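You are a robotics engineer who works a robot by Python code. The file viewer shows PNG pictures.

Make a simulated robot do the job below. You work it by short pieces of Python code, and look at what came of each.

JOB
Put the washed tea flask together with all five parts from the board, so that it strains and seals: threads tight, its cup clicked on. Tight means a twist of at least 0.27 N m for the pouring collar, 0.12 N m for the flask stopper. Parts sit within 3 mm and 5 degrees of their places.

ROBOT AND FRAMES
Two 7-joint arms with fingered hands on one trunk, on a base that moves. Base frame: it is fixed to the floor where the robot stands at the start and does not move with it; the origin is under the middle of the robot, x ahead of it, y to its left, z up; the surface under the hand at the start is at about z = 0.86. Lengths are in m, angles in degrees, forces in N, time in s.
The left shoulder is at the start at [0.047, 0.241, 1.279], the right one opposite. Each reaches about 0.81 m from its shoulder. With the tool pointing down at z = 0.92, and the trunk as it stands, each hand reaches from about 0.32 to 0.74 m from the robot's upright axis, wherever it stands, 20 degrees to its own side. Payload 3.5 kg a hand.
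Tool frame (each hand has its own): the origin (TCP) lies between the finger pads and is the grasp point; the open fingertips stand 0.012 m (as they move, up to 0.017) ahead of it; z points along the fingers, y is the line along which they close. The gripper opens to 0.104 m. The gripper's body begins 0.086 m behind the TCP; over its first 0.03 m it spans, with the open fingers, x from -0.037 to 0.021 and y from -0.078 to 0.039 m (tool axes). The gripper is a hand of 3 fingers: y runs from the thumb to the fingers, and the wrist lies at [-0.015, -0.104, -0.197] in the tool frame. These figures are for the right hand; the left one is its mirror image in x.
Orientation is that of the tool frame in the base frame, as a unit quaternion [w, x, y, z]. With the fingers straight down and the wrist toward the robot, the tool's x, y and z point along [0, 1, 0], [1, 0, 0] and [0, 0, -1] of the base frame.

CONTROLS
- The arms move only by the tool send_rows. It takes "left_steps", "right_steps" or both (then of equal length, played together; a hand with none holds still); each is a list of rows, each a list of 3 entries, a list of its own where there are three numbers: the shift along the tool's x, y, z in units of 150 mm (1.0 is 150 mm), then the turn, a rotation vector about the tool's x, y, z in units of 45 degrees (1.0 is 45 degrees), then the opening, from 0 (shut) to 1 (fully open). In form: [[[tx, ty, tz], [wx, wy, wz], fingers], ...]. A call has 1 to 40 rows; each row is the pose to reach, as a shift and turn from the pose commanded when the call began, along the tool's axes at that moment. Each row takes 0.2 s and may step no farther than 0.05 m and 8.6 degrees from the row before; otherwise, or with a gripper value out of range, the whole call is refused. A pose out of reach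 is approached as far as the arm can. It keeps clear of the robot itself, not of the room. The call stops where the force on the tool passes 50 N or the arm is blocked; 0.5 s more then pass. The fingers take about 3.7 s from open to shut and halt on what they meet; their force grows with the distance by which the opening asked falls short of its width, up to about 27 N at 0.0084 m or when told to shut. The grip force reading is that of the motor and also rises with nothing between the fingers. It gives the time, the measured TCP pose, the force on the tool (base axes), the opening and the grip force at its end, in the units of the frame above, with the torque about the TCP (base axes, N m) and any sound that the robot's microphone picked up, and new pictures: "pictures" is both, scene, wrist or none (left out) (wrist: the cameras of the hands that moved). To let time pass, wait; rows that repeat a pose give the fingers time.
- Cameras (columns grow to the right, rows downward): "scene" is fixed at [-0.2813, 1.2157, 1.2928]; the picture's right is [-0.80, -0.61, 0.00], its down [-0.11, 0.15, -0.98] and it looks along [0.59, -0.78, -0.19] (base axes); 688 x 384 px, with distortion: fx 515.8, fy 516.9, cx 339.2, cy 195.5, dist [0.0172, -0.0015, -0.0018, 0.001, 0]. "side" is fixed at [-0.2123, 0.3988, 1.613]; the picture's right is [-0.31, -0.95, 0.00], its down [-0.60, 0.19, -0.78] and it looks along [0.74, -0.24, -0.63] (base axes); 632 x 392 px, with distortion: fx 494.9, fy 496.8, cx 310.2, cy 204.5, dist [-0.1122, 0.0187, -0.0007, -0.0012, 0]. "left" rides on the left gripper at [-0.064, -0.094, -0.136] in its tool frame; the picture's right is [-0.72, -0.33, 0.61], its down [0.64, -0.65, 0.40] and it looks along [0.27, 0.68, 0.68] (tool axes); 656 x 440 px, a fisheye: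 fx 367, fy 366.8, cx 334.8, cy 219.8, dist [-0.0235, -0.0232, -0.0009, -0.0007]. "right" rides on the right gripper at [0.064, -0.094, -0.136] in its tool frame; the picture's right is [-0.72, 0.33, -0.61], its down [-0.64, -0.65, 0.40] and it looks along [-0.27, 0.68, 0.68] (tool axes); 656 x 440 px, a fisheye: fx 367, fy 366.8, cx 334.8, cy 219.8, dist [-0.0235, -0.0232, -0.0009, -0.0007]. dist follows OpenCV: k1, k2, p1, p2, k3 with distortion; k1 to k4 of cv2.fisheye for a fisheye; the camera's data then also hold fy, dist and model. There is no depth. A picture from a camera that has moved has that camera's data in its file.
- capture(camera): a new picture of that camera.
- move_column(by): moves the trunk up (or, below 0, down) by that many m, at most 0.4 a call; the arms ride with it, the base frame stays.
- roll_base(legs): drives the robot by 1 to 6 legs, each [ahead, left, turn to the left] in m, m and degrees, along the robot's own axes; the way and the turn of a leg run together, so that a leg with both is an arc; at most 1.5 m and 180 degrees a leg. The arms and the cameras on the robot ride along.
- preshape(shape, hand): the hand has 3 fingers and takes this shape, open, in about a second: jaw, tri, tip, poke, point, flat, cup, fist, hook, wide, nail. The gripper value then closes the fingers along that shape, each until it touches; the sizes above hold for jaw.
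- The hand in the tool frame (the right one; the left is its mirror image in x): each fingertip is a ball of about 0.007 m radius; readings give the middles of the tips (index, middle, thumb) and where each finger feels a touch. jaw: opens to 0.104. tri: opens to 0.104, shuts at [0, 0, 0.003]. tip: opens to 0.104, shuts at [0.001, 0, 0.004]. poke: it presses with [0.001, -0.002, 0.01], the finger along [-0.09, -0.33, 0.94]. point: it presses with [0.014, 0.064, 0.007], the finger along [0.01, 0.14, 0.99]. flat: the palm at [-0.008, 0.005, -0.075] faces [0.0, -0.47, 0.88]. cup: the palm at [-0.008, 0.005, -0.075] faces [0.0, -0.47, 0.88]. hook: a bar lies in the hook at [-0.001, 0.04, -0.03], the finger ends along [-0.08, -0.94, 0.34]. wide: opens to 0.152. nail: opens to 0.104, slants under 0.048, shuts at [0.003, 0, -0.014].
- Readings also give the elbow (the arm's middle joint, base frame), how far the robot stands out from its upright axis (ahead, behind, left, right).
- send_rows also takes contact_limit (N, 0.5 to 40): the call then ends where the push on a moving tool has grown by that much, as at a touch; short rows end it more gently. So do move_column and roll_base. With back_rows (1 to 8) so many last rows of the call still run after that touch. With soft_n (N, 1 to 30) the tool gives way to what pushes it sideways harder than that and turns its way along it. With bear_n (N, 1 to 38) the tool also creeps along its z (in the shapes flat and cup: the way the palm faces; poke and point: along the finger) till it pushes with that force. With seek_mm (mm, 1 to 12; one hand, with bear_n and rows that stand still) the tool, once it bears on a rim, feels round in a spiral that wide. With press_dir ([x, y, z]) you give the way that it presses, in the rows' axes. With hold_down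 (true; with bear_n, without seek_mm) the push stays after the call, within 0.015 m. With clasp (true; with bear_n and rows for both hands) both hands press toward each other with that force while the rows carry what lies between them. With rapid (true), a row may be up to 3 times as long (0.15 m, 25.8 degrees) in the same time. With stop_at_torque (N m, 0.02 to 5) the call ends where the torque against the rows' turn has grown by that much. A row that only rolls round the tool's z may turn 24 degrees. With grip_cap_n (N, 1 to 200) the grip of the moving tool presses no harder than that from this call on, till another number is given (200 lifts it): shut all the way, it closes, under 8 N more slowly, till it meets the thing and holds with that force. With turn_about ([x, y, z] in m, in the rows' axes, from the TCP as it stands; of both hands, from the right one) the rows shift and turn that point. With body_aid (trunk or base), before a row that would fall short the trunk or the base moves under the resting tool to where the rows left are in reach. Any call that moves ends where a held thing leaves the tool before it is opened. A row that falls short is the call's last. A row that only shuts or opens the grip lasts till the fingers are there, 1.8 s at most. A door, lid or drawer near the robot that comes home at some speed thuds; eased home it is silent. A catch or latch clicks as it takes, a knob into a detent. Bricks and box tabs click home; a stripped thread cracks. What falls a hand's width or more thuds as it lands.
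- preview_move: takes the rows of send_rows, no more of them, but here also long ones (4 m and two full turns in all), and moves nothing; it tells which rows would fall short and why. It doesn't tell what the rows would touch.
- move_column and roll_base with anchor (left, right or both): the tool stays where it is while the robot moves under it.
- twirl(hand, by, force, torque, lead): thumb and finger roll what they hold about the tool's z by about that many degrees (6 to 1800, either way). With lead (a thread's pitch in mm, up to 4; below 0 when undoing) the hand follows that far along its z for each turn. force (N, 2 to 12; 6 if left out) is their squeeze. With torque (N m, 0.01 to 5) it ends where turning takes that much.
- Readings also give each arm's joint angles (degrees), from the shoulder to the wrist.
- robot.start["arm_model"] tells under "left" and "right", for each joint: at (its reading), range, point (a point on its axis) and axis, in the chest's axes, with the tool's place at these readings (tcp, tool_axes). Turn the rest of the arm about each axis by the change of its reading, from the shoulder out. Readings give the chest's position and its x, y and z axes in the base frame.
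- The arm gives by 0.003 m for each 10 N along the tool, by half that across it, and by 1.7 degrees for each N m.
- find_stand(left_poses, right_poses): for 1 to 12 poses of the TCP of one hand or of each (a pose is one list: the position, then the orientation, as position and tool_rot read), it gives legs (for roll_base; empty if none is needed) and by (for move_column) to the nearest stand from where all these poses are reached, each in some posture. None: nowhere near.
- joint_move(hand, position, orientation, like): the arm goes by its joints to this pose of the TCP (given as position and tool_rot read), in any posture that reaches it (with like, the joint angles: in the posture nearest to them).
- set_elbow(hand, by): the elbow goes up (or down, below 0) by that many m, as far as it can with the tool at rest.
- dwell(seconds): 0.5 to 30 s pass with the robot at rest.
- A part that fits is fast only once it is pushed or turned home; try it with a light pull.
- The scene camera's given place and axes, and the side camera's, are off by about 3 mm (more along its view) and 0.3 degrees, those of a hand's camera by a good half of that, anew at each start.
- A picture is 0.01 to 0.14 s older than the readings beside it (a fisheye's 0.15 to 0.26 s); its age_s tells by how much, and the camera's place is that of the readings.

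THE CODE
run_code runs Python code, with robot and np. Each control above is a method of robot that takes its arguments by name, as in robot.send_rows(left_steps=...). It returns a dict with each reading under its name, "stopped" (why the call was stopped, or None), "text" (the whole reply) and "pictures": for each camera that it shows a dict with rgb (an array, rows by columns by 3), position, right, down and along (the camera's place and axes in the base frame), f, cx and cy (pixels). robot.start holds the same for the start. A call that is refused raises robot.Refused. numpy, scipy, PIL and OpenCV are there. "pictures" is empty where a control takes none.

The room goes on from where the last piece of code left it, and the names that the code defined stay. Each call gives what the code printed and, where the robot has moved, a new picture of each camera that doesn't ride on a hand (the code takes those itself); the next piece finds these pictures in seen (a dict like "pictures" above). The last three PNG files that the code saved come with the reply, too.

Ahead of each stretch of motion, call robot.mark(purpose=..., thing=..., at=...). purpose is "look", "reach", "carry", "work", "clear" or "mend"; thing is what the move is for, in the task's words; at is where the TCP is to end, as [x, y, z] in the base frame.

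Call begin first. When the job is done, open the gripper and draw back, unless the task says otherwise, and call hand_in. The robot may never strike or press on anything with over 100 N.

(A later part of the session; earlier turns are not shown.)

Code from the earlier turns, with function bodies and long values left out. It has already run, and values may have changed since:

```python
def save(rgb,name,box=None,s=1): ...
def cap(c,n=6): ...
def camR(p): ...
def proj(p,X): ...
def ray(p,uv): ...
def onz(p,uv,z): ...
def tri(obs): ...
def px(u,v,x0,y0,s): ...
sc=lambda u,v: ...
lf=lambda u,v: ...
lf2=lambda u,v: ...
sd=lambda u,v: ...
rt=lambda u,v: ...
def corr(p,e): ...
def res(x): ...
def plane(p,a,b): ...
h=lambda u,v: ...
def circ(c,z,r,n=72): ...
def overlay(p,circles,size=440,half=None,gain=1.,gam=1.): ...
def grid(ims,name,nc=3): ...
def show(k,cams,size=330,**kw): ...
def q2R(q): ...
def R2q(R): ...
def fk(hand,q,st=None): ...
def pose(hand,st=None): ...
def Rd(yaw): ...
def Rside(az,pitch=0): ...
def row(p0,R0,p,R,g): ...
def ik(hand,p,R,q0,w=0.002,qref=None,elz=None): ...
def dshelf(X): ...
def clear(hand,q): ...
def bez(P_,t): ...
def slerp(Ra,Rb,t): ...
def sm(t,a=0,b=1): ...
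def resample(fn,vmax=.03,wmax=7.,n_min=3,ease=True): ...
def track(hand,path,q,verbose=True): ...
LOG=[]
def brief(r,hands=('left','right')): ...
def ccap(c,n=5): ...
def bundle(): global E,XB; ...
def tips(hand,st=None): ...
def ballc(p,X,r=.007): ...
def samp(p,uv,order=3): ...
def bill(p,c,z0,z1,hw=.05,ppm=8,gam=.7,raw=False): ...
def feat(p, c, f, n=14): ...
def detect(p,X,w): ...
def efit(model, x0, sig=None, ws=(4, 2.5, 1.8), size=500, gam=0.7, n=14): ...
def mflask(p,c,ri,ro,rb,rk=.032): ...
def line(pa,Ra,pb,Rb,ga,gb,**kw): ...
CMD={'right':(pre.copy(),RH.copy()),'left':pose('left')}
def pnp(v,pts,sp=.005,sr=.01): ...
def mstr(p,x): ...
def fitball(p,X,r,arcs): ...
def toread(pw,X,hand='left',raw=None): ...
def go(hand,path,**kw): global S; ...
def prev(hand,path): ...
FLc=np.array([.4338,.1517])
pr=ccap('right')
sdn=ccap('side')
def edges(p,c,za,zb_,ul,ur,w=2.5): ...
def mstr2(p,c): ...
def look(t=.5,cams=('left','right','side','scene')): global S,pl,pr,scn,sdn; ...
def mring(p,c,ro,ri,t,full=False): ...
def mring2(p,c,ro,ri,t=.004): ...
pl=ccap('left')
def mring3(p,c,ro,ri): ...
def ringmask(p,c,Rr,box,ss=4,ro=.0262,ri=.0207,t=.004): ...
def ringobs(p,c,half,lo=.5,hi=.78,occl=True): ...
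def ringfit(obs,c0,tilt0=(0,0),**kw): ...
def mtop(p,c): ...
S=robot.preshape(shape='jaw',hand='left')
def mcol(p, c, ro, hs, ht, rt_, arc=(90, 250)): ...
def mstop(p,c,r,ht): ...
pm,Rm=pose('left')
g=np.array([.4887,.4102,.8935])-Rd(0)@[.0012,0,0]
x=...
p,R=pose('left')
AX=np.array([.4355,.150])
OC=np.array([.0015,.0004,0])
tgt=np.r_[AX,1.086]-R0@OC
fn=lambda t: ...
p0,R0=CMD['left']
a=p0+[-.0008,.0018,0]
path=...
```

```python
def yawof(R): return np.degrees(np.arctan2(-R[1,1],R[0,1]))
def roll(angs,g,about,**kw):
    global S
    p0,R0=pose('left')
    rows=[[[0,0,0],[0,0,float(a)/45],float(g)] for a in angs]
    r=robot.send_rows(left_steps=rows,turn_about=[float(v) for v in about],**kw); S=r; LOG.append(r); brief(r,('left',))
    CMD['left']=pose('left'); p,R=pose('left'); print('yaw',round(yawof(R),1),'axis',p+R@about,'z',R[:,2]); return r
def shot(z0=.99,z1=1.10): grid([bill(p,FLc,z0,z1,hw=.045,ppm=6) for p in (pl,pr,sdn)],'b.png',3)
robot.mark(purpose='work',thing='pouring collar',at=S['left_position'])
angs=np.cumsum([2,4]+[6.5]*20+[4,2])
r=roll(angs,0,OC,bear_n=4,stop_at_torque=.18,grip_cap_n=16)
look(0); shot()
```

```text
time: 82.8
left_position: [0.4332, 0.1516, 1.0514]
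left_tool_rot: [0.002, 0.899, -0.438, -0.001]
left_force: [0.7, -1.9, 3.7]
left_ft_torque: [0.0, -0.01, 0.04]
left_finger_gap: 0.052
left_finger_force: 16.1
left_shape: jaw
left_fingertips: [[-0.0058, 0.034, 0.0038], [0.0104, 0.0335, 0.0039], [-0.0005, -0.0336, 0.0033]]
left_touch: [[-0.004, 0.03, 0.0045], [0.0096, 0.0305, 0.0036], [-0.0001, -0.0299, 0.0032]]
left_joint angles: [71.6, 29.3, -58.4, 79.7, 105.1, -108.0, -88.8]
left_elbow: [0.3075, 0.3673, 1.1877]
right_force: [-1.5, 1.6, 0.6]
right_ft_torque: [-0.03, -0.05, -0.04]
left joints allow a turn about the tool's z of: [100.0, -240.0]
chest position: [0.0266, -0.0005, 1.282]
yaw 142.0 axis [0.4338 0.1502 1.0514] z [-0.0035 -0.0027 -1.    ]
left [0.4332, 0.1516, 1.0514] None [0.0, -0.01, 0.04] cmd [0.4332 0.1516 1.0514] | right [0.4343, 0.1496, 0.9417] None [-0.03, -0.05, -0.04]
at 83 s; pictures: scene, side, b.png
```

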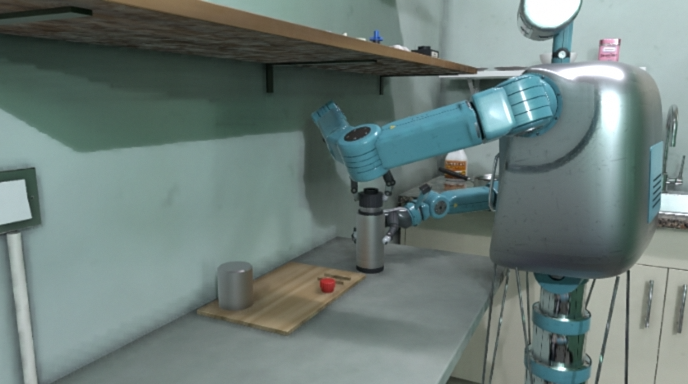

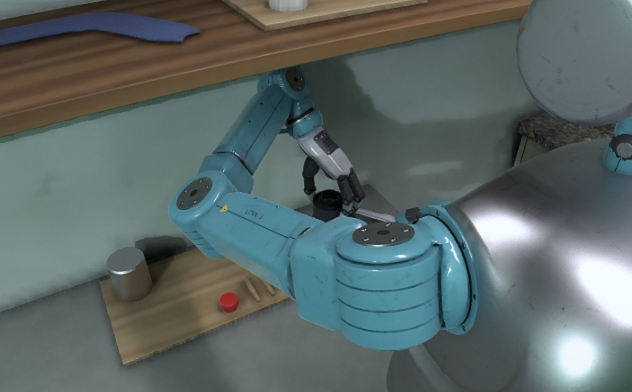

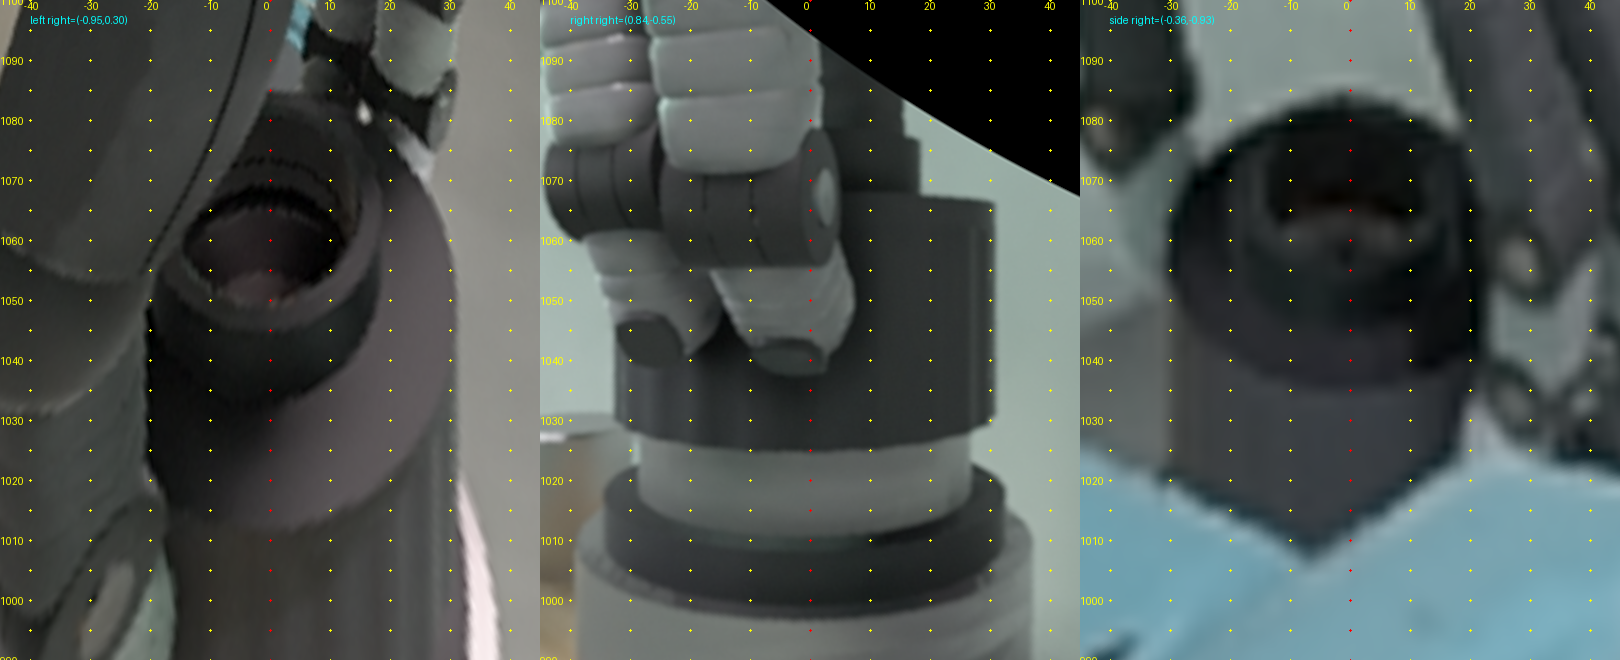

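```python
def regrip(back,gopen,about,shift=(0,0,.001),cap_n=16):
    global S
    p,R=pose('left'); sh=R.T@np.array(shift)/.15
    n=int(np.ceil(back/15))+2; v=np.minimum(1,np.minimum(np.arange(1,n+1)/2.5,np.arange(n,0,-1)/2.5)); a=-np.cumsum(v)/v.sum()*back
    rows=[[(sh*0).tolist(),[0,0,0],gopen]]+[[(sh*(x/-back)).tolist(),[0,0,float(x)/45],gopen] for x in a]+[[sh.tolist(),[0,0,-back/45],0]]
    r=robot.send_rows(left_steps=rows,turn_about=[float(v) for v in about],grip_cap_n=cap_n); S=r; LOG.append(r); brief(r,('left',))
    CMD['left']=pose('left'); p,R=pose('left'); print('yaw',round(yawof(R),1),'axis',p+R@about); return r
r=regrip(142,.68,OC)
if not r['stopped'] and r['left_finger_force']>10:
    r=roll(angs,0,OC,bear_n=4,stop_at_torque=.18,grip_cap_n=16)
look(0); shot()
```

```text
time: 88.5
left_position: [0.4348, 0.1497, 1.0513]
left_tool_rot: [0.001, 0.707, 0.707, 0.0]
left_force: [0.6, 0.2, -0.4]
left_ft_torque: [-0.02, -0.04, 0.02]
left_finger_gap: 0.0527
left_finger_force: 15.9
left_shape: jaw
left_fingertips: [[-0.0058, 0.034, 0.0038], [0.0116, 0.0329, 0.0031], [0.0003, -0.0354, 0.0026]]
left_touch: [[-0.006, 0.0298, 0.0032], [0.0108, 0.0285, 0.0051], [0.0006, -0.0305, 0.0022]]
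left_joint angles: [62.2, 41.4, -61.8, 130.5, 38.0, -99.7, 71.0]
left_elbow: [0.2599, 0.4238, 1.1636]
right_force: [-1.5, -0.3, -0.3]
right_ft_torque: [-0.07, -0.02, -0.01]
left joints allow a turn about the tool's z of: [240.0, -90.0]
chest position: [0.027, -0.001, 1.2826]
yaw -0.0 axis [0.4352 0.1512 1.0513]
time: 93.7
left_position: [0.4336, 0.1513, 1.0496]
left_tool_rot: [0.003, 0.899, -0.438, 0.001]
left_force: [-1.5, -1.6, 3.9]
left_ft_torque: [0.0, -0.04, 0.06]
left_finger_gap: 0.0516
left_finger_force: 16.3
left_shape: jaw
left_fingertips: [[-0.0058, 0.034, 0.0038], [0.0121, 0.0334, 0.0041], [0.0003, -0.0354, 0.0026]]
left_touch: [[-0.0061, 0.0297, 0.0039], [0.0102, 0.0294, 0.0043], [-0.0009, -0.0302, 0.0025]]
left_joint angles: [72.6, 30.1, -61.0, 79.9, 106.4, -106.0, -89.6]
left_elbow: [0.3096, 0.3711, 1.191]
right_force: [0.8, 1.7, 0.4]
right_ft_torque: [-0.06, 0.03, -0.05]
left joints allow a turn about the tool's z of: [100.0, -230.0]
chest position: [0.0268, -0.0011, 1.2826]
yaw 142.0 axis [0.4342 0.1499 1.0496] z [-0.0008 -0.0063 -1.    ]
left [0.4336, 0.1513, 1.0496] None [0.0, -0.04, 0.06] cmd [0.4336 0.1513 1.0496] | right [0.4346, 0.1493, 0.9417] None [-0.06, 0.03, -0.05]
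at 94 s; pictures: scene, side, b.png
```

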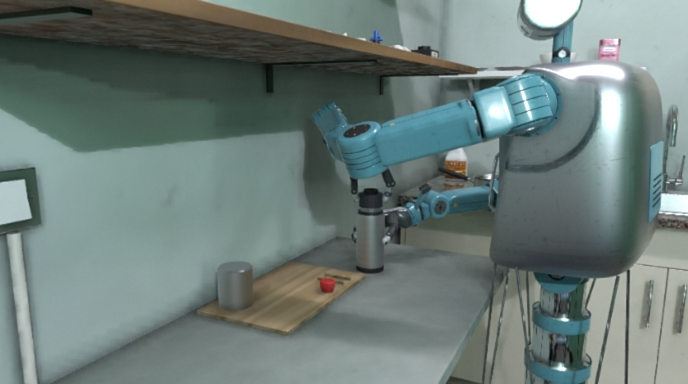

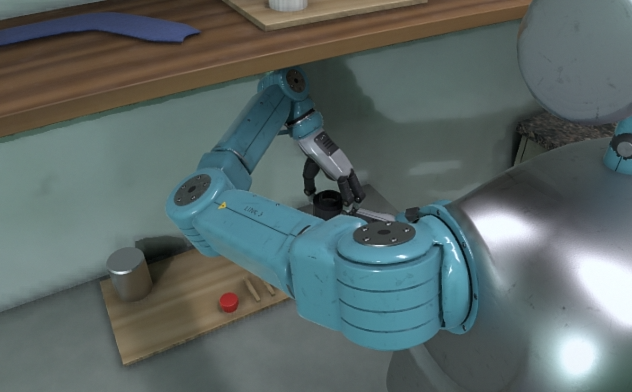

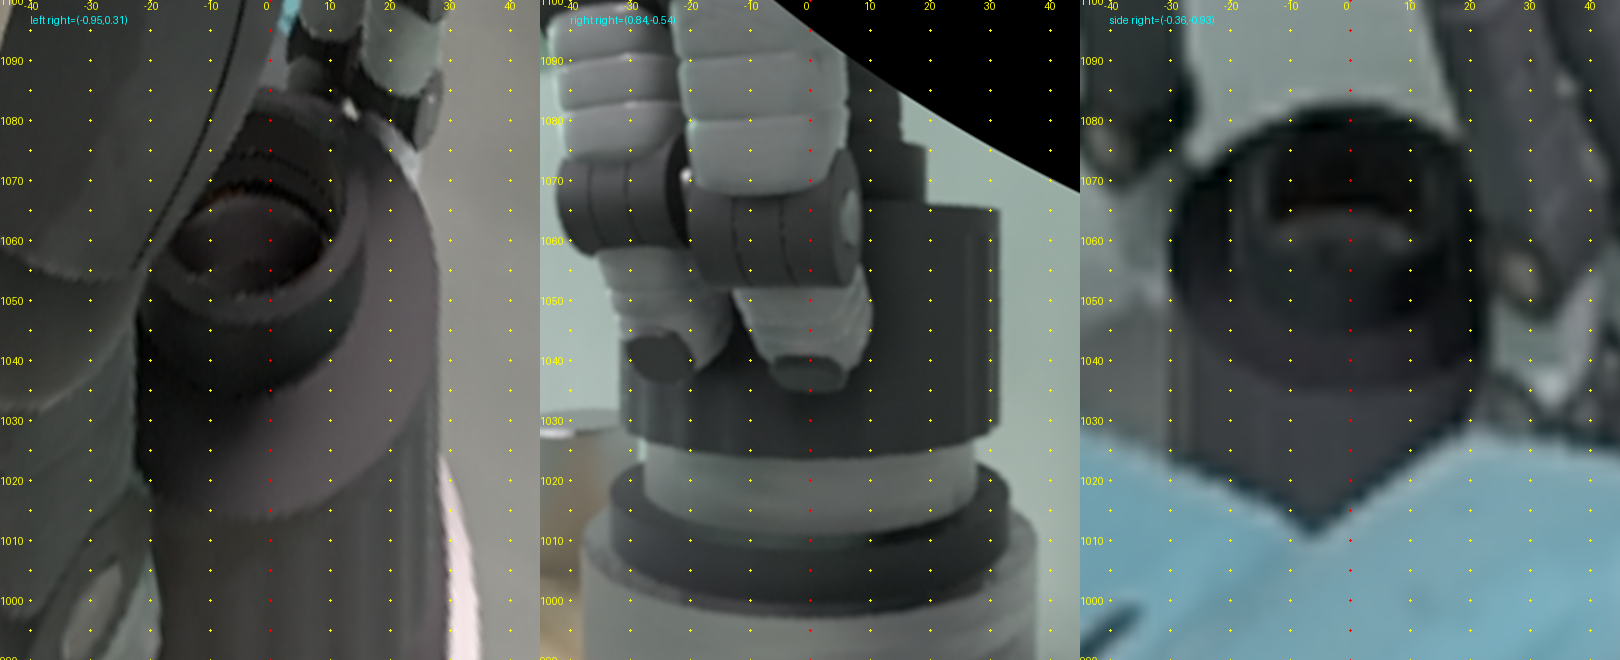

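```python
r=regrip(142,.66,OC,shift=(0,-.0005,.0015))
angs3=np.cumsum([2,3.5]+[4.5]*29+[3.5,2.5])
if not r['stopped'] and r['left_finger_force']>10:
    r=roll(angs3,0,OC,bear_n=4,stop_at_torque=.2,grip_cap_n=16)
look(0); shot()
```

```text
time: 99.3
left_position: [0.4346, 0.1485, 1.0496]
left_tool_rot: [0.0, 0.707, 0.707, -0.003]
left_force: [0.4, 0.5, 0.0]
left_ft_torque: [-0.03, -0.01, 0.04]
left_finger_gap: 0.0526
left_finger_force: 15.8
left_shape: jaw
left_fingertips: [[-0.005, 0.0331, 0.0047], [0.0111, 0.034, 0.0039], [-0.001, -0.0358, 0.0031]]
left_touch: [[-0.005, 0.029, 0.0044], [0.0096, 0.0295, 0.0043], [0.0, -0.0291, 0.0029]]
left_joint angles: [64.3, 42.3, -64.5, 130.3, 39.1, -98.2, 72.8]
left_elbow: [0.2579, 0.4256, 1.1748]
right_force: [0.2, -0.1, -0.2]
right_ft_torque: [-0.03, 0.02, -0.02]
left joints allow a turn about the tool's z of: [240.0, -90.0]
chest position: [0.027, -0.0009, 1.2828]
yaw 0.0 axis [0.435  0.15   1.0496]
time: 106.4
left_position: [0.4339, 0.1514, 1.0473]
left_tool_rot: [0.002, 0.899, -0.437, 0.0]
left_force: [-1.8, 0.6, 3.4]
left_ft_torque: [0.03, -0.03, 0.03]
left_finger_gap: 0.052
left_finger_force: 16.0
left_shape: jaw
left_fingertips: [[-0.005, 0.0331, 0.0047], [0.0096, 0.0328, 0.0037], [-0.001, -0.0358, 0.0031]]
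left_touch: [[-0.0051, 0.0288, 0.004], [0.009, 0.0292, 0.0047], [-0.0005, -0.0296, 0.0031]]
left_joint angles: [73.5, 30.4, -63.1, 79.6, 107.4, -104.9, -89.9]
left_elbow: [0.3071, 0.3729, 1.1936]
right_force: [1.7, 0.6, 0.9]
right_ft_torque: [-0.06, -0.01, -0.06]
left joints allow a turn about the tool's z of: [100.0, -230.0]
chest position: [0.0266, -0.0009, 1.2828]
yaw 141.8 axis [0.4345 0.15   1.0473] z [-0.0017 -0.0036 -1.    ]
left [0.4339, 0.1514, 1.0473] None [0.03, -0.03, 0.03] cmd [0.4339 0.1514 1.0473] | right [0.4345, 0.1489, 0.9417] None [-0.06, -0.01, -0.06]
at 106 s; pictures: scene, side, b.png
```

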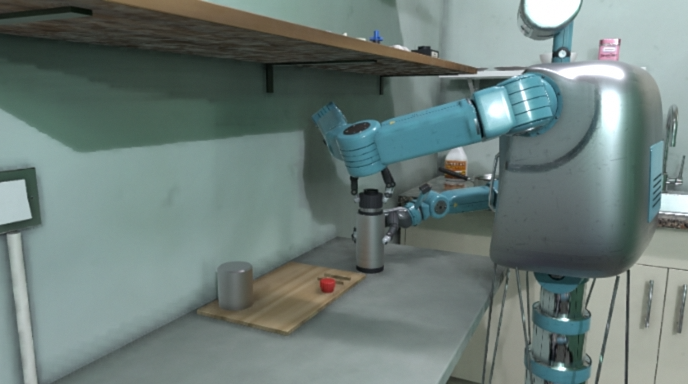

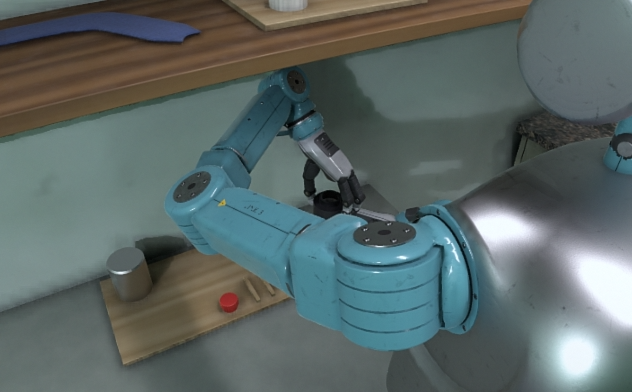

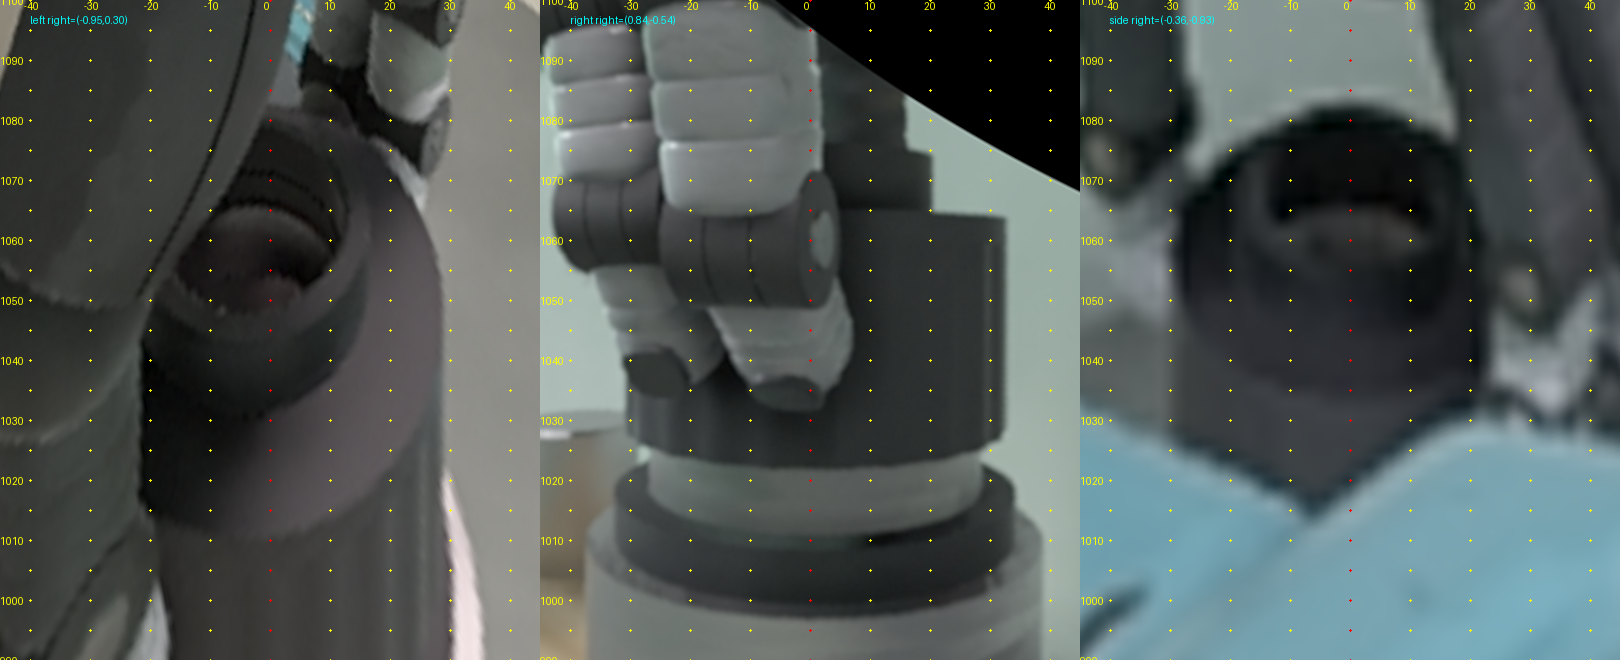

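```python
r=regrip(142,.66,OC,shift=(-.0005,.0002,.003))
if not r['stopped'] and r['left_finger_force']>10:
    r=roll(angs3,0,OC,bear_n=4,stop_at_torque=.2,grip_cap_n=16)
look(0); shot()
```

```text
time: 111.7
left_position: [0.4348, 0.1478, 1.049]
left_tool_rot: [-0.004, 0.707, 0.707, -0.002]
left_force: [-0.1, -1.2, 0.1]
left_ft_torque: [-0.01, 0.0, 0.0]
left_finger_gap: 0.0524
left_finger_force: 15.5
left_shape: jaw
left_fingertips: [[-0.0062, 0.0344, 0.0044], [0.0114, 0.0342, 0.0042], [-0.0004, -0.0354, 0.0021]]
left_touch: [[-0.0049, 0.0288, 0.0044], [0.0108, 0.0293, 0.0034], [0.0001, -0.0303, 0.0032]]
left_joint angles: [62.0, 41.3, -61.9, 130.1, 38.1, -99.6, 71.0]
left_elbow: [0.2588, 0.4205, 1.1612]
right_force: [-0.9, 0.6, 0.0]
right_ft_torque: [-0.04, -0.01, 0.05]
left joints allow a turn about the tool's z of: [240.0, -90.0]
chest position: [0.0271, -0.001, 1.2826]
yaw -0.0 axis [0.4352 0.1493 1.049 ]
time: 118.6
left_position: [0.4326, 0.1523, 1.0467]
left_tool_rot: [0.003, 0.899, -0.437, 0.001]
left_force: [0.6, 0.6, 3.0]
left_ft_torque: [0.04, -0.02, 0.03]
left_finger_gap: 0.0514
left_finger_force: 16.3
left_shape: jaw
left_fingertips: [[-0.0066, 0.0335, 0.0042], [0.0114, 0.0342, 0.0042], [-0.0004, -0.0354, 0.0021]]
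left_touch: [[-0.0046, 0.0292, 0.0036], [0.0102, 0.029, 0.0039], [0.0006, -0.0299, 0.0031]]
left_joint angles: [72.4, 30.1, -61.2, 79.9, 106.2, -105.7, -89.6]
left_elbow: [0.3071, 0.3718, 1.1941]
right_force: [0.9, -1.4, -0.6]
right_ft_torque: [-0.01, -0.06, -0.03]
left joints allow a turn about the tool's z of: [100.0, -230.0]
chest position: [0.0268, -0.001, 1.2826]
yaw 141.8 axis [0.4332 0.1509 1.0467] z [-0.0008 -0.0063 -1.    ]
left [0.4326, 0.1523, 1.0467] None [0.04, -0.02, 0.03] cmd [0.4326 0.1523 1.0467] | right [0.4346, 0.1487, 0.9418] None [-0.01, -0.06, -0.03]
at 119 s; pictures: scene, side, b.png
```

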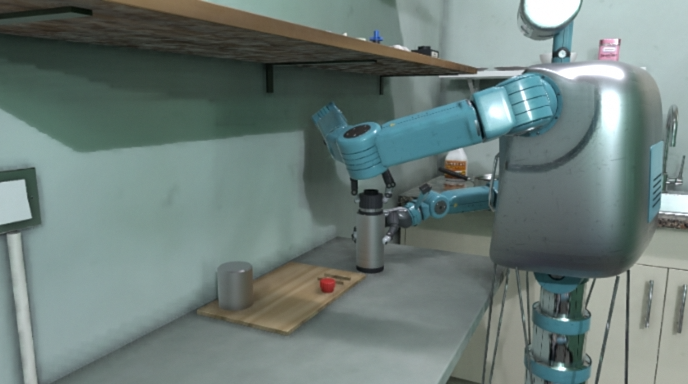

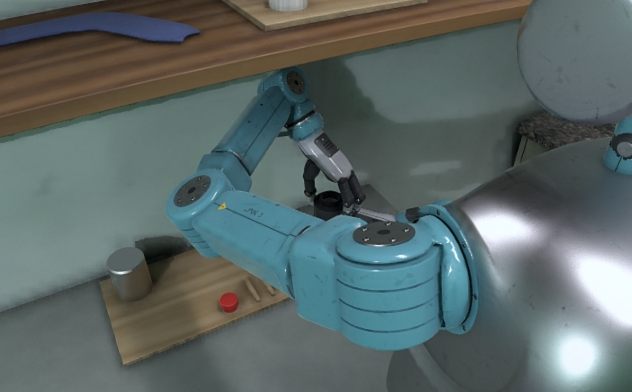

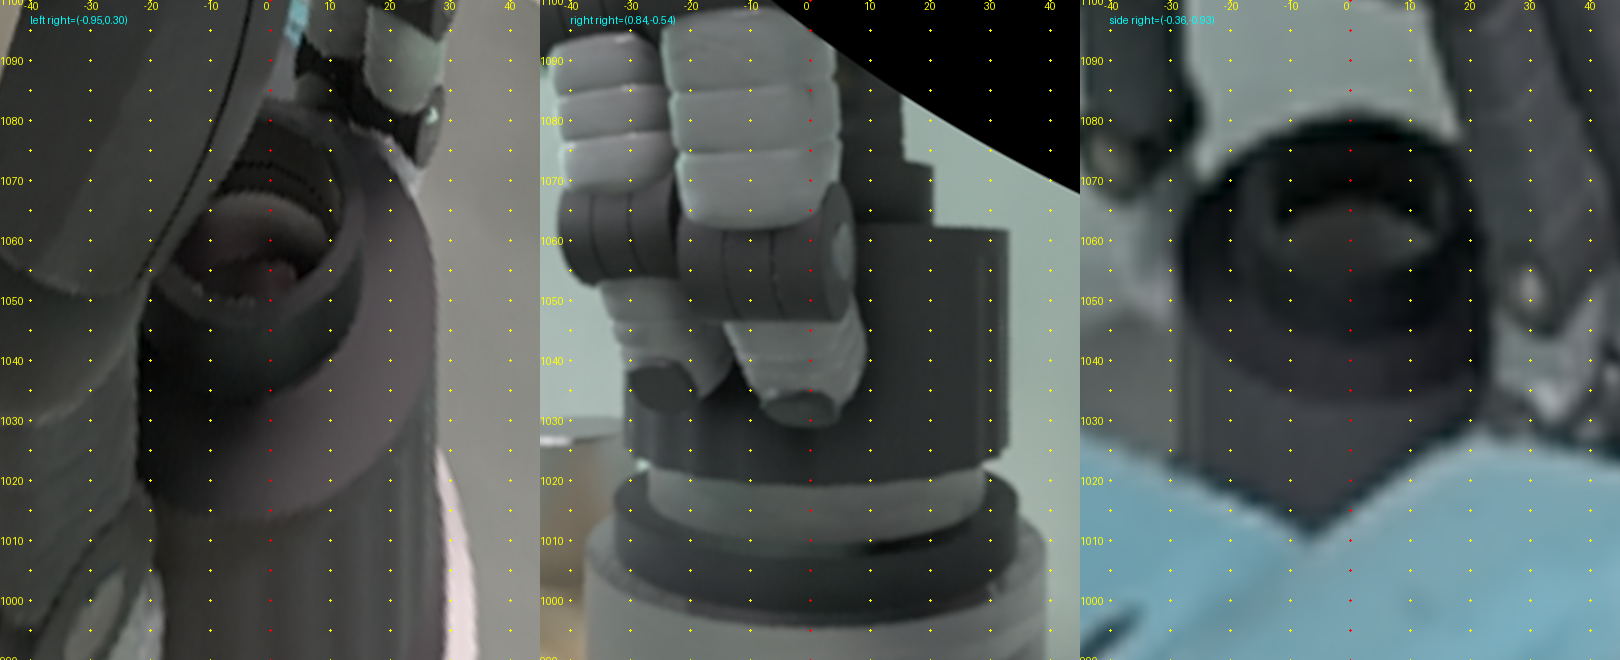

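```python
r=regrip(142,.66,OC,shift=(0,.0005,.003))
if not r['stopped'] and r['left_finger_force']>10:
    r=roll(angs3,0,OC,bear_n=4,stop_at_torque=.2,grip_cap_n=16)
look(0); shot()
```

```text
time: 123.8
left_position: [0.435, 0.1495, 1.0484]
left_tool_rot: [0.0, 0.706, 0.709, -0.001]
left_force: [1.5, -0.8, 0.8]
left_ft_torque: [-0.02, 0.02, -0.02]
left_finger_gap: 0.0529
left_finger_force: 16.3
left_shape: jaw
left_fingertips: [[-0.005, 0.0343, 0.004], [0.0115, 0.0338, 0.0041], [-0.0004, -0.0354, 0.0021]]
left_touch: [[-0.0059, 0.031, 0.0049], [0.0101, 0.0283, 0.0036], [0.0002, -0.03, 0.003]]
left_joint angles: [59.7, 40.6, -59.7, 130.4, 36.5, -100.6, 69.8]
left_elbow: [0.2576, 0.4157, 1.153]
right_force: [0.0, 0.5, -0.2]
right_ft_torque: [-0.03, -0.08, 0.0]
left joints allow a turn about the tool's z of: [240.0, -90.0]
chest position: [0.027, -0.001, 1.2831]
yaw -0.2 axis [0.4354 0.151  1.0484]
time: 130.8
left_position: [0.4335, 0.1513, 1.0458]
left_tool_rot: [0.001, 0.9, -0.436, -0.001]
left_force: [0.4, -0.7, 2.4]
left_ft_torque: [0.03, -0.02, 0.06]
left_finger_gap: 0.0522
left_finger_force: 15.5
left_shape: jaw
left_fingertips: [[-0.005, 0.0343, 0.004], [0.0113, 0.0341, 0.0037], [-0.0004, -0.0354, 0.0021]]
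left_touch: [[-0.0053, 0.0292, 0.0033], [0.0089, 0.0292, 0.0042], [0.0001, -0.0301, 0.0025]]
left_joint angles: [71.5, 29.6, -59.8, 79.7, 105.2, -106.5, -89.3]
left_elbow: [0.3036, 0.3687, 1.1896]
right_force: [0.3, -0.8, 0.0]
right_ft_torque: [-0.03, -0.06, -0.02]
left joints allow a turn about the tool's z of: [100.0, -230.0]
chest position: [0.0267, -0.0011, 1.2831]
yaw 141.7 axis [0.4341 0.1499 1.0458] z [-0.0027 -0.0009 -1.    ]
left [0.4335, 0.1513, 1.0458] None [0.03, -0.02, 0.06] cmd [0.4335 0.1513 1.0458] | right [0.4344, 0.149, 0.9417] None [-0.03, -0.06, -0.02]
at 131 s; pictures: scene, side, b.png
```

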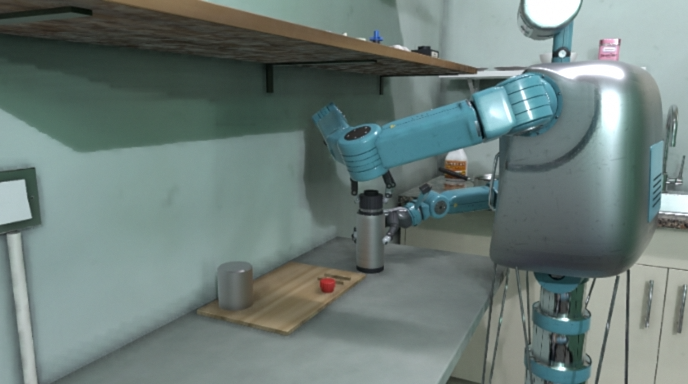

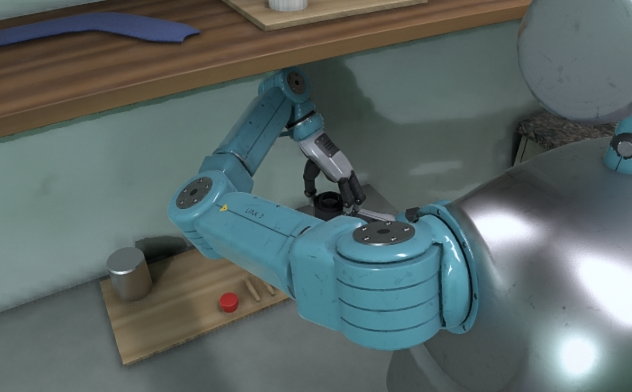

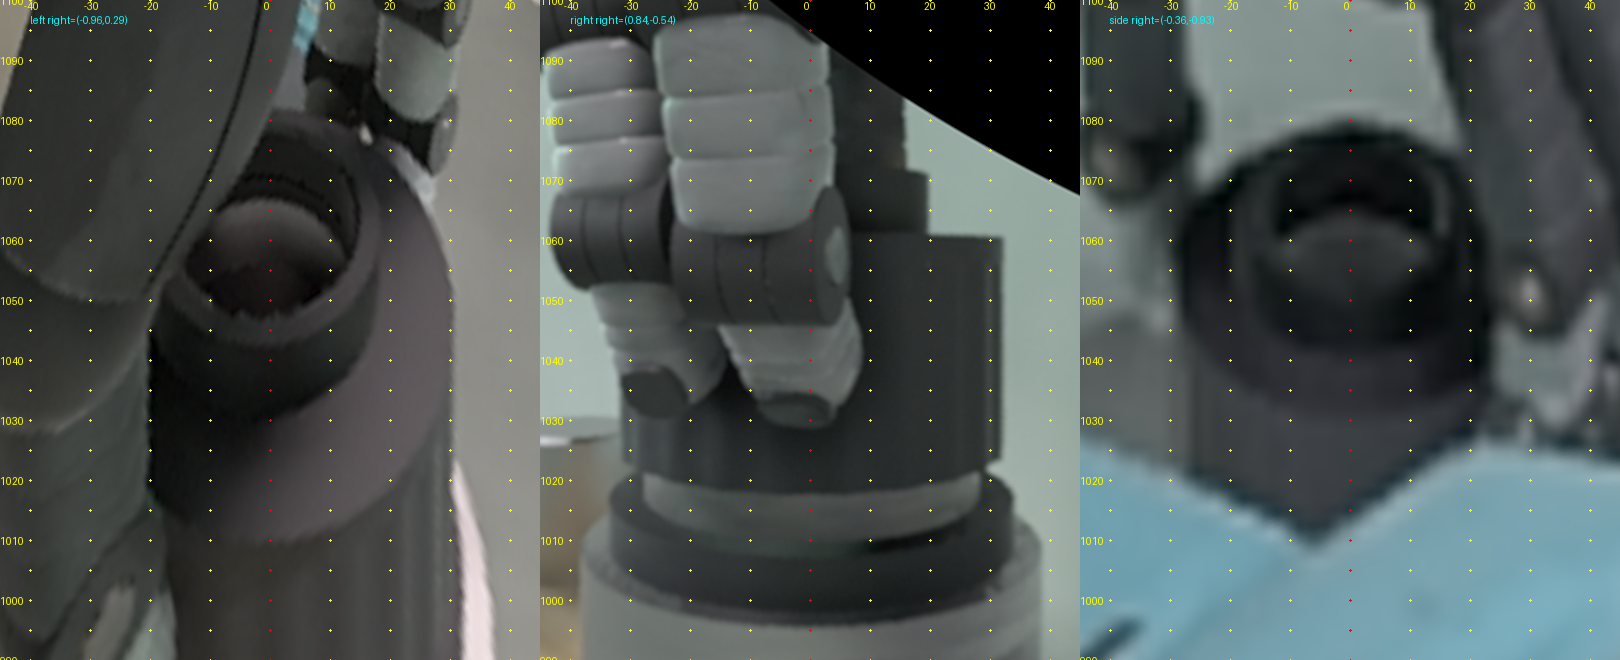

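```python
r=regrip(142,.66,OC,shift=(0,0,.003),cap_n=18)
angs4=np.cumsum([2,3]+[3.7]*35+[3,2])
if not r['stopped'] and r['left_finger_force']>10:
    r=roll(angs4,0,OC,bear_n=4,stop_at_torque=.22,grip_cap_n=18)
look(0); shot()
```

```text
time: 136.1
left_position: [0.435, 0.1478, 1.048]
left_tool_rot: [0.0, 0.708, 0.707, -0.001]
left_force: [-0.6, -0.8, -0.2]
left_ft_torque: [-0.01, -0.05, -0.03]
left_finger_gap: 0.0518
left_finger_force: 17.8
left_shape: jaw
left_fingertips: [[-0.0061, 0.0322, 0.0043], [0.012, 0.0337, 0.0033], [-0.0004, -0.0354, 0.0021]]
left_touch: [[-0.0065, 0.0297, 0.0047], [0.0098, 0.0291, 0.0039], [0.0005, -0.03, 0.0028]]
left_joint angles: [62.0, 41.6, -62.3, 130.3, 37.8, -99.1, 71.2]
left_elbow: [0.2562, 0.4225, 1.1631]
right_force: [0.3, -0.4, 0.5]
right_ft_torque: [-0.05, 0.03, 0.03]
left joints allow a turn about the tool's z of: [240.0, -90.0]
chest position: [0.027, -0.001, 1.2826]
yaw 0.1 axis [0.4354 0.1493 1.048 ]
time: 139.3
left_position: [0.4353, 0.1482, 1.0475]
left_tool_rot: [0.0, 0.903, 0.43, -0.001]
left_force: [0.4, 0.3, 0.9]
left_ft_torque: [-0.01, -0.03, 0.13]
left_finger_gap: 0.0511
left_finger_force: 18.3
left_shape: jaw
left_fingertips: [[-0.0057, 0.0341, 0.0044], [0.0111, 0.0328, 0.0045], [-0.0011, -0.0347, 0.0036]]
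left_touch: [[-0.0049, 0.0289, 0.0038], [0.0101, 0.0283, 0.0045], [-0.0015, -0.0298, 0.0028]]
left_joint angles: [61.7, 52.1, -59.3, 124.9, 59.5, -70.9, 27.6]
left_elbow: [0.226, 0.4634, 1.1815]
right_force: [-1.3, -0.2, -0.5]
right_ft_torque: [-0.03, -0.04, -0.15]
left joints allow a turn about the tool's z of: [200.0, -130.0]
chest position: [0.027, -0.0011, 1.2826]
stopped in row 12 (left hand): the torque grew by the amount asked; the commanded pose is now the measured one
yaw 39.1 axis [0.4366 0.1491 1.0475] z [-0.0018 -0.0009 -1.    ]
left [0.4353, 0.1482, 1.0475] None [-0.01, -0.03, 0.13] cmd [0.4353 0.1482 1.0475] | right [0.4349, 0.148, 0.9425] None [-0.03, -0.04, -0.15]
at 139 s; pictures: scene, side, b.png
```

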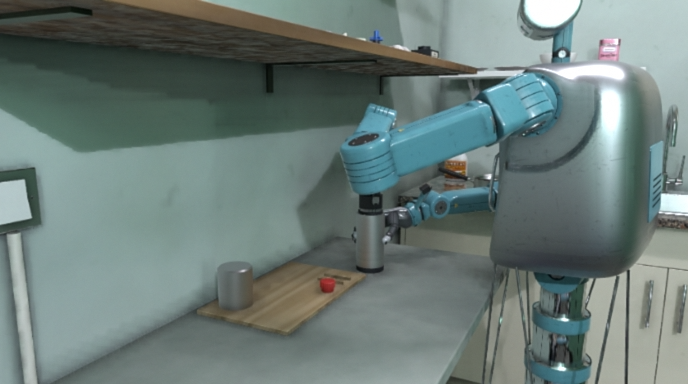

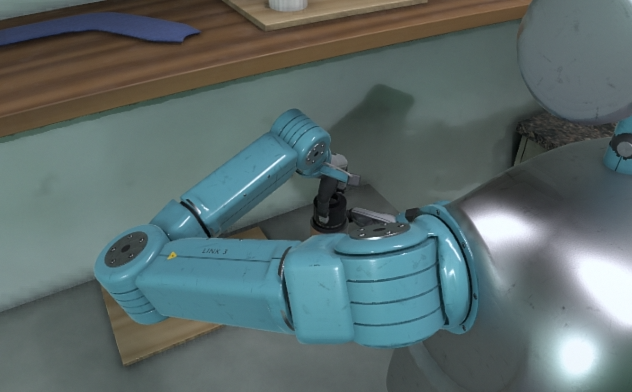

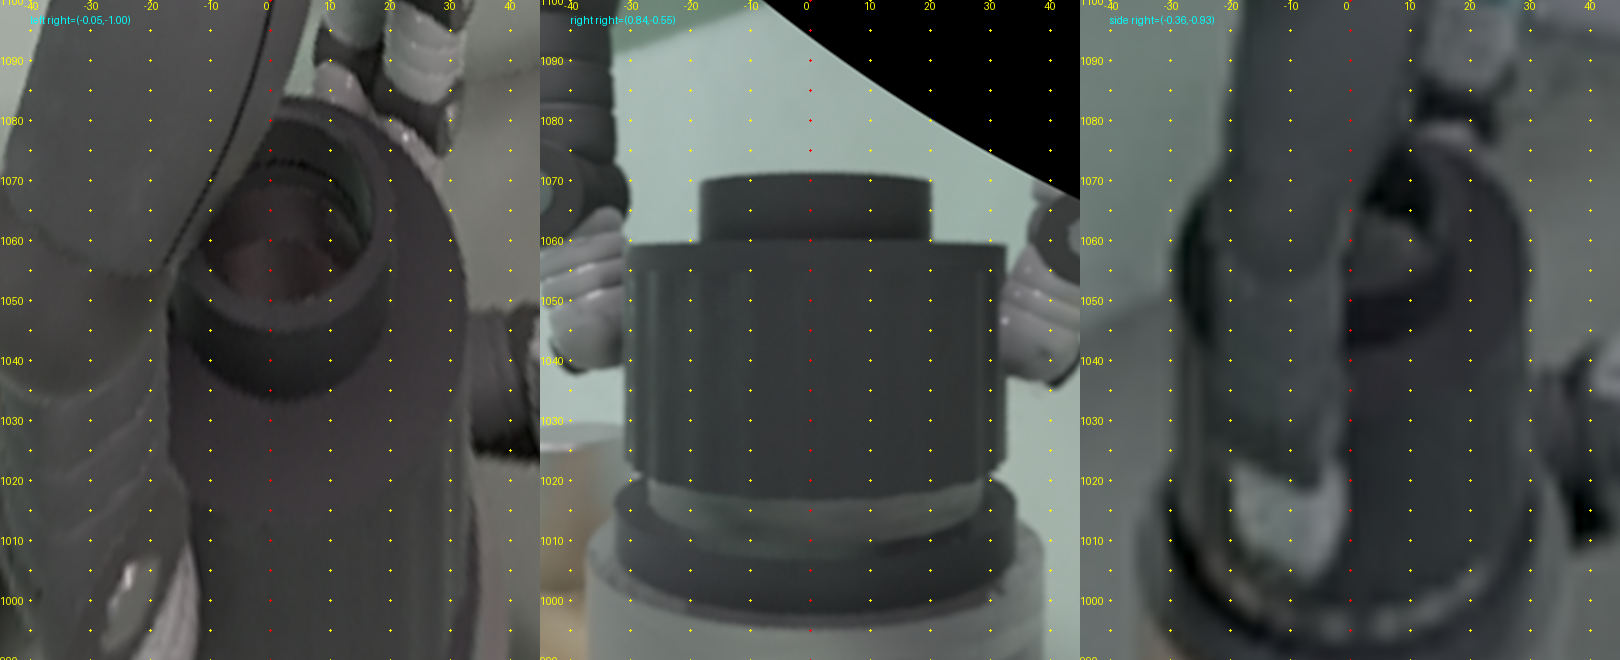

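```python
r=roll([1,2,3,4,5,6],0,OC,stop_at_torque=.29,grip_cap_n=22)
```

```text
time: 142.1
left_position: [0.4355, 0.1496, 1.0473]
left_tool_rot: [0.0, 0.922, 0.387, 0.0]
left_force: [-0.3, -0.3, -0.6]
left_ft_torque: [0.0, -0.03, 0.33]
left_finger_gap: 0.05
left_finger_force: 21.9
left_shape: jaw
left_fingertips: [[-0.0059, 0.0326, 0.0044], [0.0111, 0.0328, 0.0045], [-0.0011, -0.0347, 0.0036]]
left_touch: [[-0.0059, 0.0282, 0.0044], [0.0096, 0.0283, 0.0043], [-0.0007, -0.0299, 0.0028]]
left_joint angles: [62.0, 52.6, -59.2, 123.3, 63.8, -68.6, 20.1]
left_elbow: [0.2254, 0.4646, 1.1875]
right_force: [-1.2, 1.0, -0.4]
right_ft_torque: [-0.05, -0.02, -0.35]
left joints allow a turn about the tool's z of: [190.0, -140.0]
chest position: [0.0269, -0.0009, 1.2826]
yaw 44.5 axis [0.4368 0.1504 1.0473] z [ 0.  0. -1.]
at 142 s; pictures: scene, side
```

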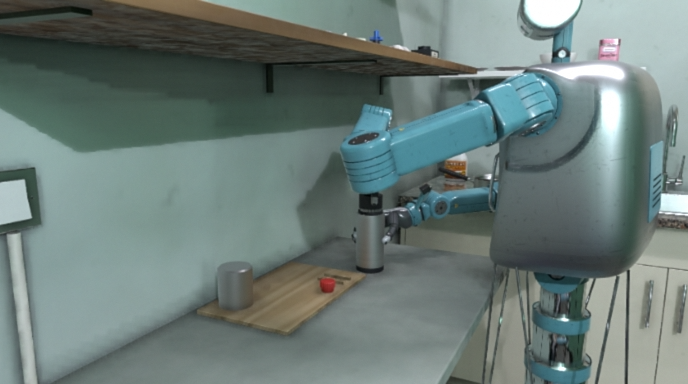

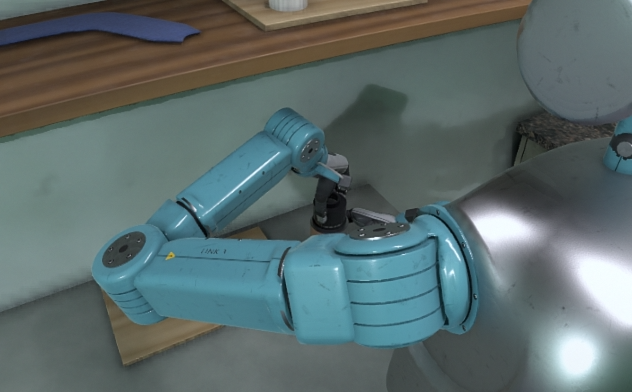

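```python
r=roll([1,2,3,3.5],0,OC,stop_at_torque=.14,grip_cap_n=22)
```

```text
time: 143.1
left_position: [0.4353, 0.1496, 1.0474]
left_tool_rot: [0.0, 0.933, 0.361, 0.001]
left_force: [1.3, 0.1, -0.9]
left_ft_torque: [0.0, -0.03, 0.43]
left_finger_gap: 0.0501
left_finger_force: 21.8
left_shape: jaw
left_fingertips: [[-0.0063, 0.0349, 0.0034], [0.0111, 0.0328, 0.0045], [-0.0011, -0.0347, 0.0036]]
left_touch: [[-0.006, 0.0307, 0.0043], [0.0107, 0.029, 0.0043], [-0.0009, -0.0299, 0.0017]]
left_joint angles: [62.1, 52.8, -59.1, 122.3, 66.3, -67.6, 15.8]
left_elbow: [0.2291, 0.4662, 1.1851]
right_force: [-1.3, 0.5, 1.0]
right_ft_torque: [-0.05, -0.11, -0.46]
left joints allow a turn about the tool's z of: [190.0, -140.0]
chest position: [0.027, -0.001, 1.2826]
yaw 47.7 axis [0.4367 0.1503 1.0474] z [ 0.0019  0.0007 -1.    ]
at 143 s; pictures: scene, side
```

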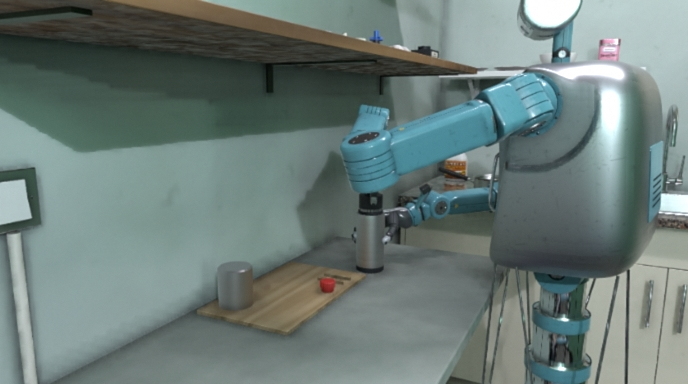

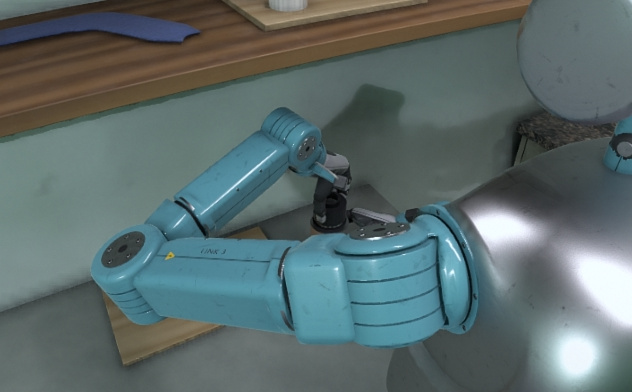

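```python
p0,R0=CMD['left']
robot.mark(purpose='clear',thing='pouring collar',at=(p0+[0,0,.025]).tolist())
r=go('left',[(p0,R0,.66),(p0+[0,0,.008],R0,.67),(p0+[0,0,.025],R0,.67)])
p0,R0=CMD['left']; tgt=np.array([.4075,.358,.922])
fn=lambda t:(bez([p0,p0+[0,0,.05],p0+[-.01,.12,.05],tgt+[0,0,.14],tgt],t),slerp(R0,Rd(0),sm(t,.15,.9)),.67-.15*t)
path=resample(fn,vmax=.03); print([a[0].round(3).tolist() for a in path[:6]])
robot.mark(purpose='reach',thing='flask stopper',at=tgt.tolist())
r=go('left',path)
look(.5); save(pl['rgb'],'a.png',None,2)
grid([bill(p,FLc,.99,1.10,hw=.045,ppm=6) for p in (pr,sdn)]+[bill(pr,[.4075,.359],.85,.96,hw=.045,ppm=6)],'b.png',3)
x,ims=efit(lambda x:mstop(pl,[x[0],x[1],.870],x[2],.023)+[(pl,[x[0],x[1],.870],('c',.022,x[2]-.0005,-70,70))],[.4075,.359,.017],size=600); grid(ims,'c.png',1)
```

```text
time: 145.0
left_position: [0.4354, 0.149, 1.0727]
left_tool_rot: [0.001, 0.936, 0.353, 0.001]
left_force: [0.3, -0.1, 1.2]
left_ft_torque: [-0.04, -0.01, -0.01]
left_finger_gap: 0.0703
left_finger_force: 0.2
left_shape: jaw
left_fingertips: [[-0.0058, 0.0422, 0.0044], [0.0108, 0.0405, 0.0041], [0.0003, -0.0431, 0.0028]]
left_joint angles: [65.2, 52.4, -57.4, 122.3, 70.2, -70.4, 15.0]
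left_elbow: [0.2327, 0.4619, 1.1941]
right_force: [-0.8, 1.5, 1.1]
right_ft_torque: [-0.04, 0.03, -0.02]
left joints allow a turn about the tool's z of: [190.0, -140.0]
chest position: [0.0269, -0.0009, 1.2826]
err mm [ 0.1 -0.6  0.3] deg [-0.11 -0.04 -0.98]
[[0.435, 0.152, 1.082], [0.434, 0.165, 1.096], [0.431, 0.194, 1.104], [0.428, 0.222, 1.103], [0.425, 0.247, 1.097], [0.421, 0.27, 1.087]]
time: 148.3
left_position: [0.4095, 0.3576, 0.9213]
left_tool_rot: [0.0, 0.715, 0.7, 0.001]
left_force: [-0.3, 0.0, 0.7]
left_ft_torque: [0.02, 0.04, 0.0]
left_finger_gap: 0.0533
left_finger_force: 0.1
left_shape: jaw
left_fingertips: [[-0.0063, 0.0336, 0.004], [0.0109, 0.0343, 0.0041], [-0.0007, -0.0343, 0.0029]]
left_joint angles: [36.0, 79.9, -61.4, 121.4, 32.6, -46.3, 60.3]
left_elbow: [0.1004, 0.5336, 1.2211]
right_force: [-1.3, 1.2, 0.8]
right_ft_torque: [0.0, 0.06, -0.04]
left joints allow a turn about the tool's z of: [20.0, -120.0]
chest position: [0.0269, -0.0009, 1.2826]
err mm [ 2.  -0.4 -0.7] deg [ 0.08 -0.08 -1.21]
left [0.4094, 0.3577, 0.9212] [0.15, 0.17, 0.04] [-0.03, 0.02, 0.02] cmd [0.4075 0.358  0.922 ] | right [0.4344, 0.1482, 0.9424] [-0.48, 0.8, 0.02] [-0.04, 0.07, -0.02]
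fit [0.4093 0.3584 0.0171] rms 0.46 sd mm [0.0868 0.0679 0.0546]
at 149 s; pictures: scene, side, a.png, b.png, c.png
```

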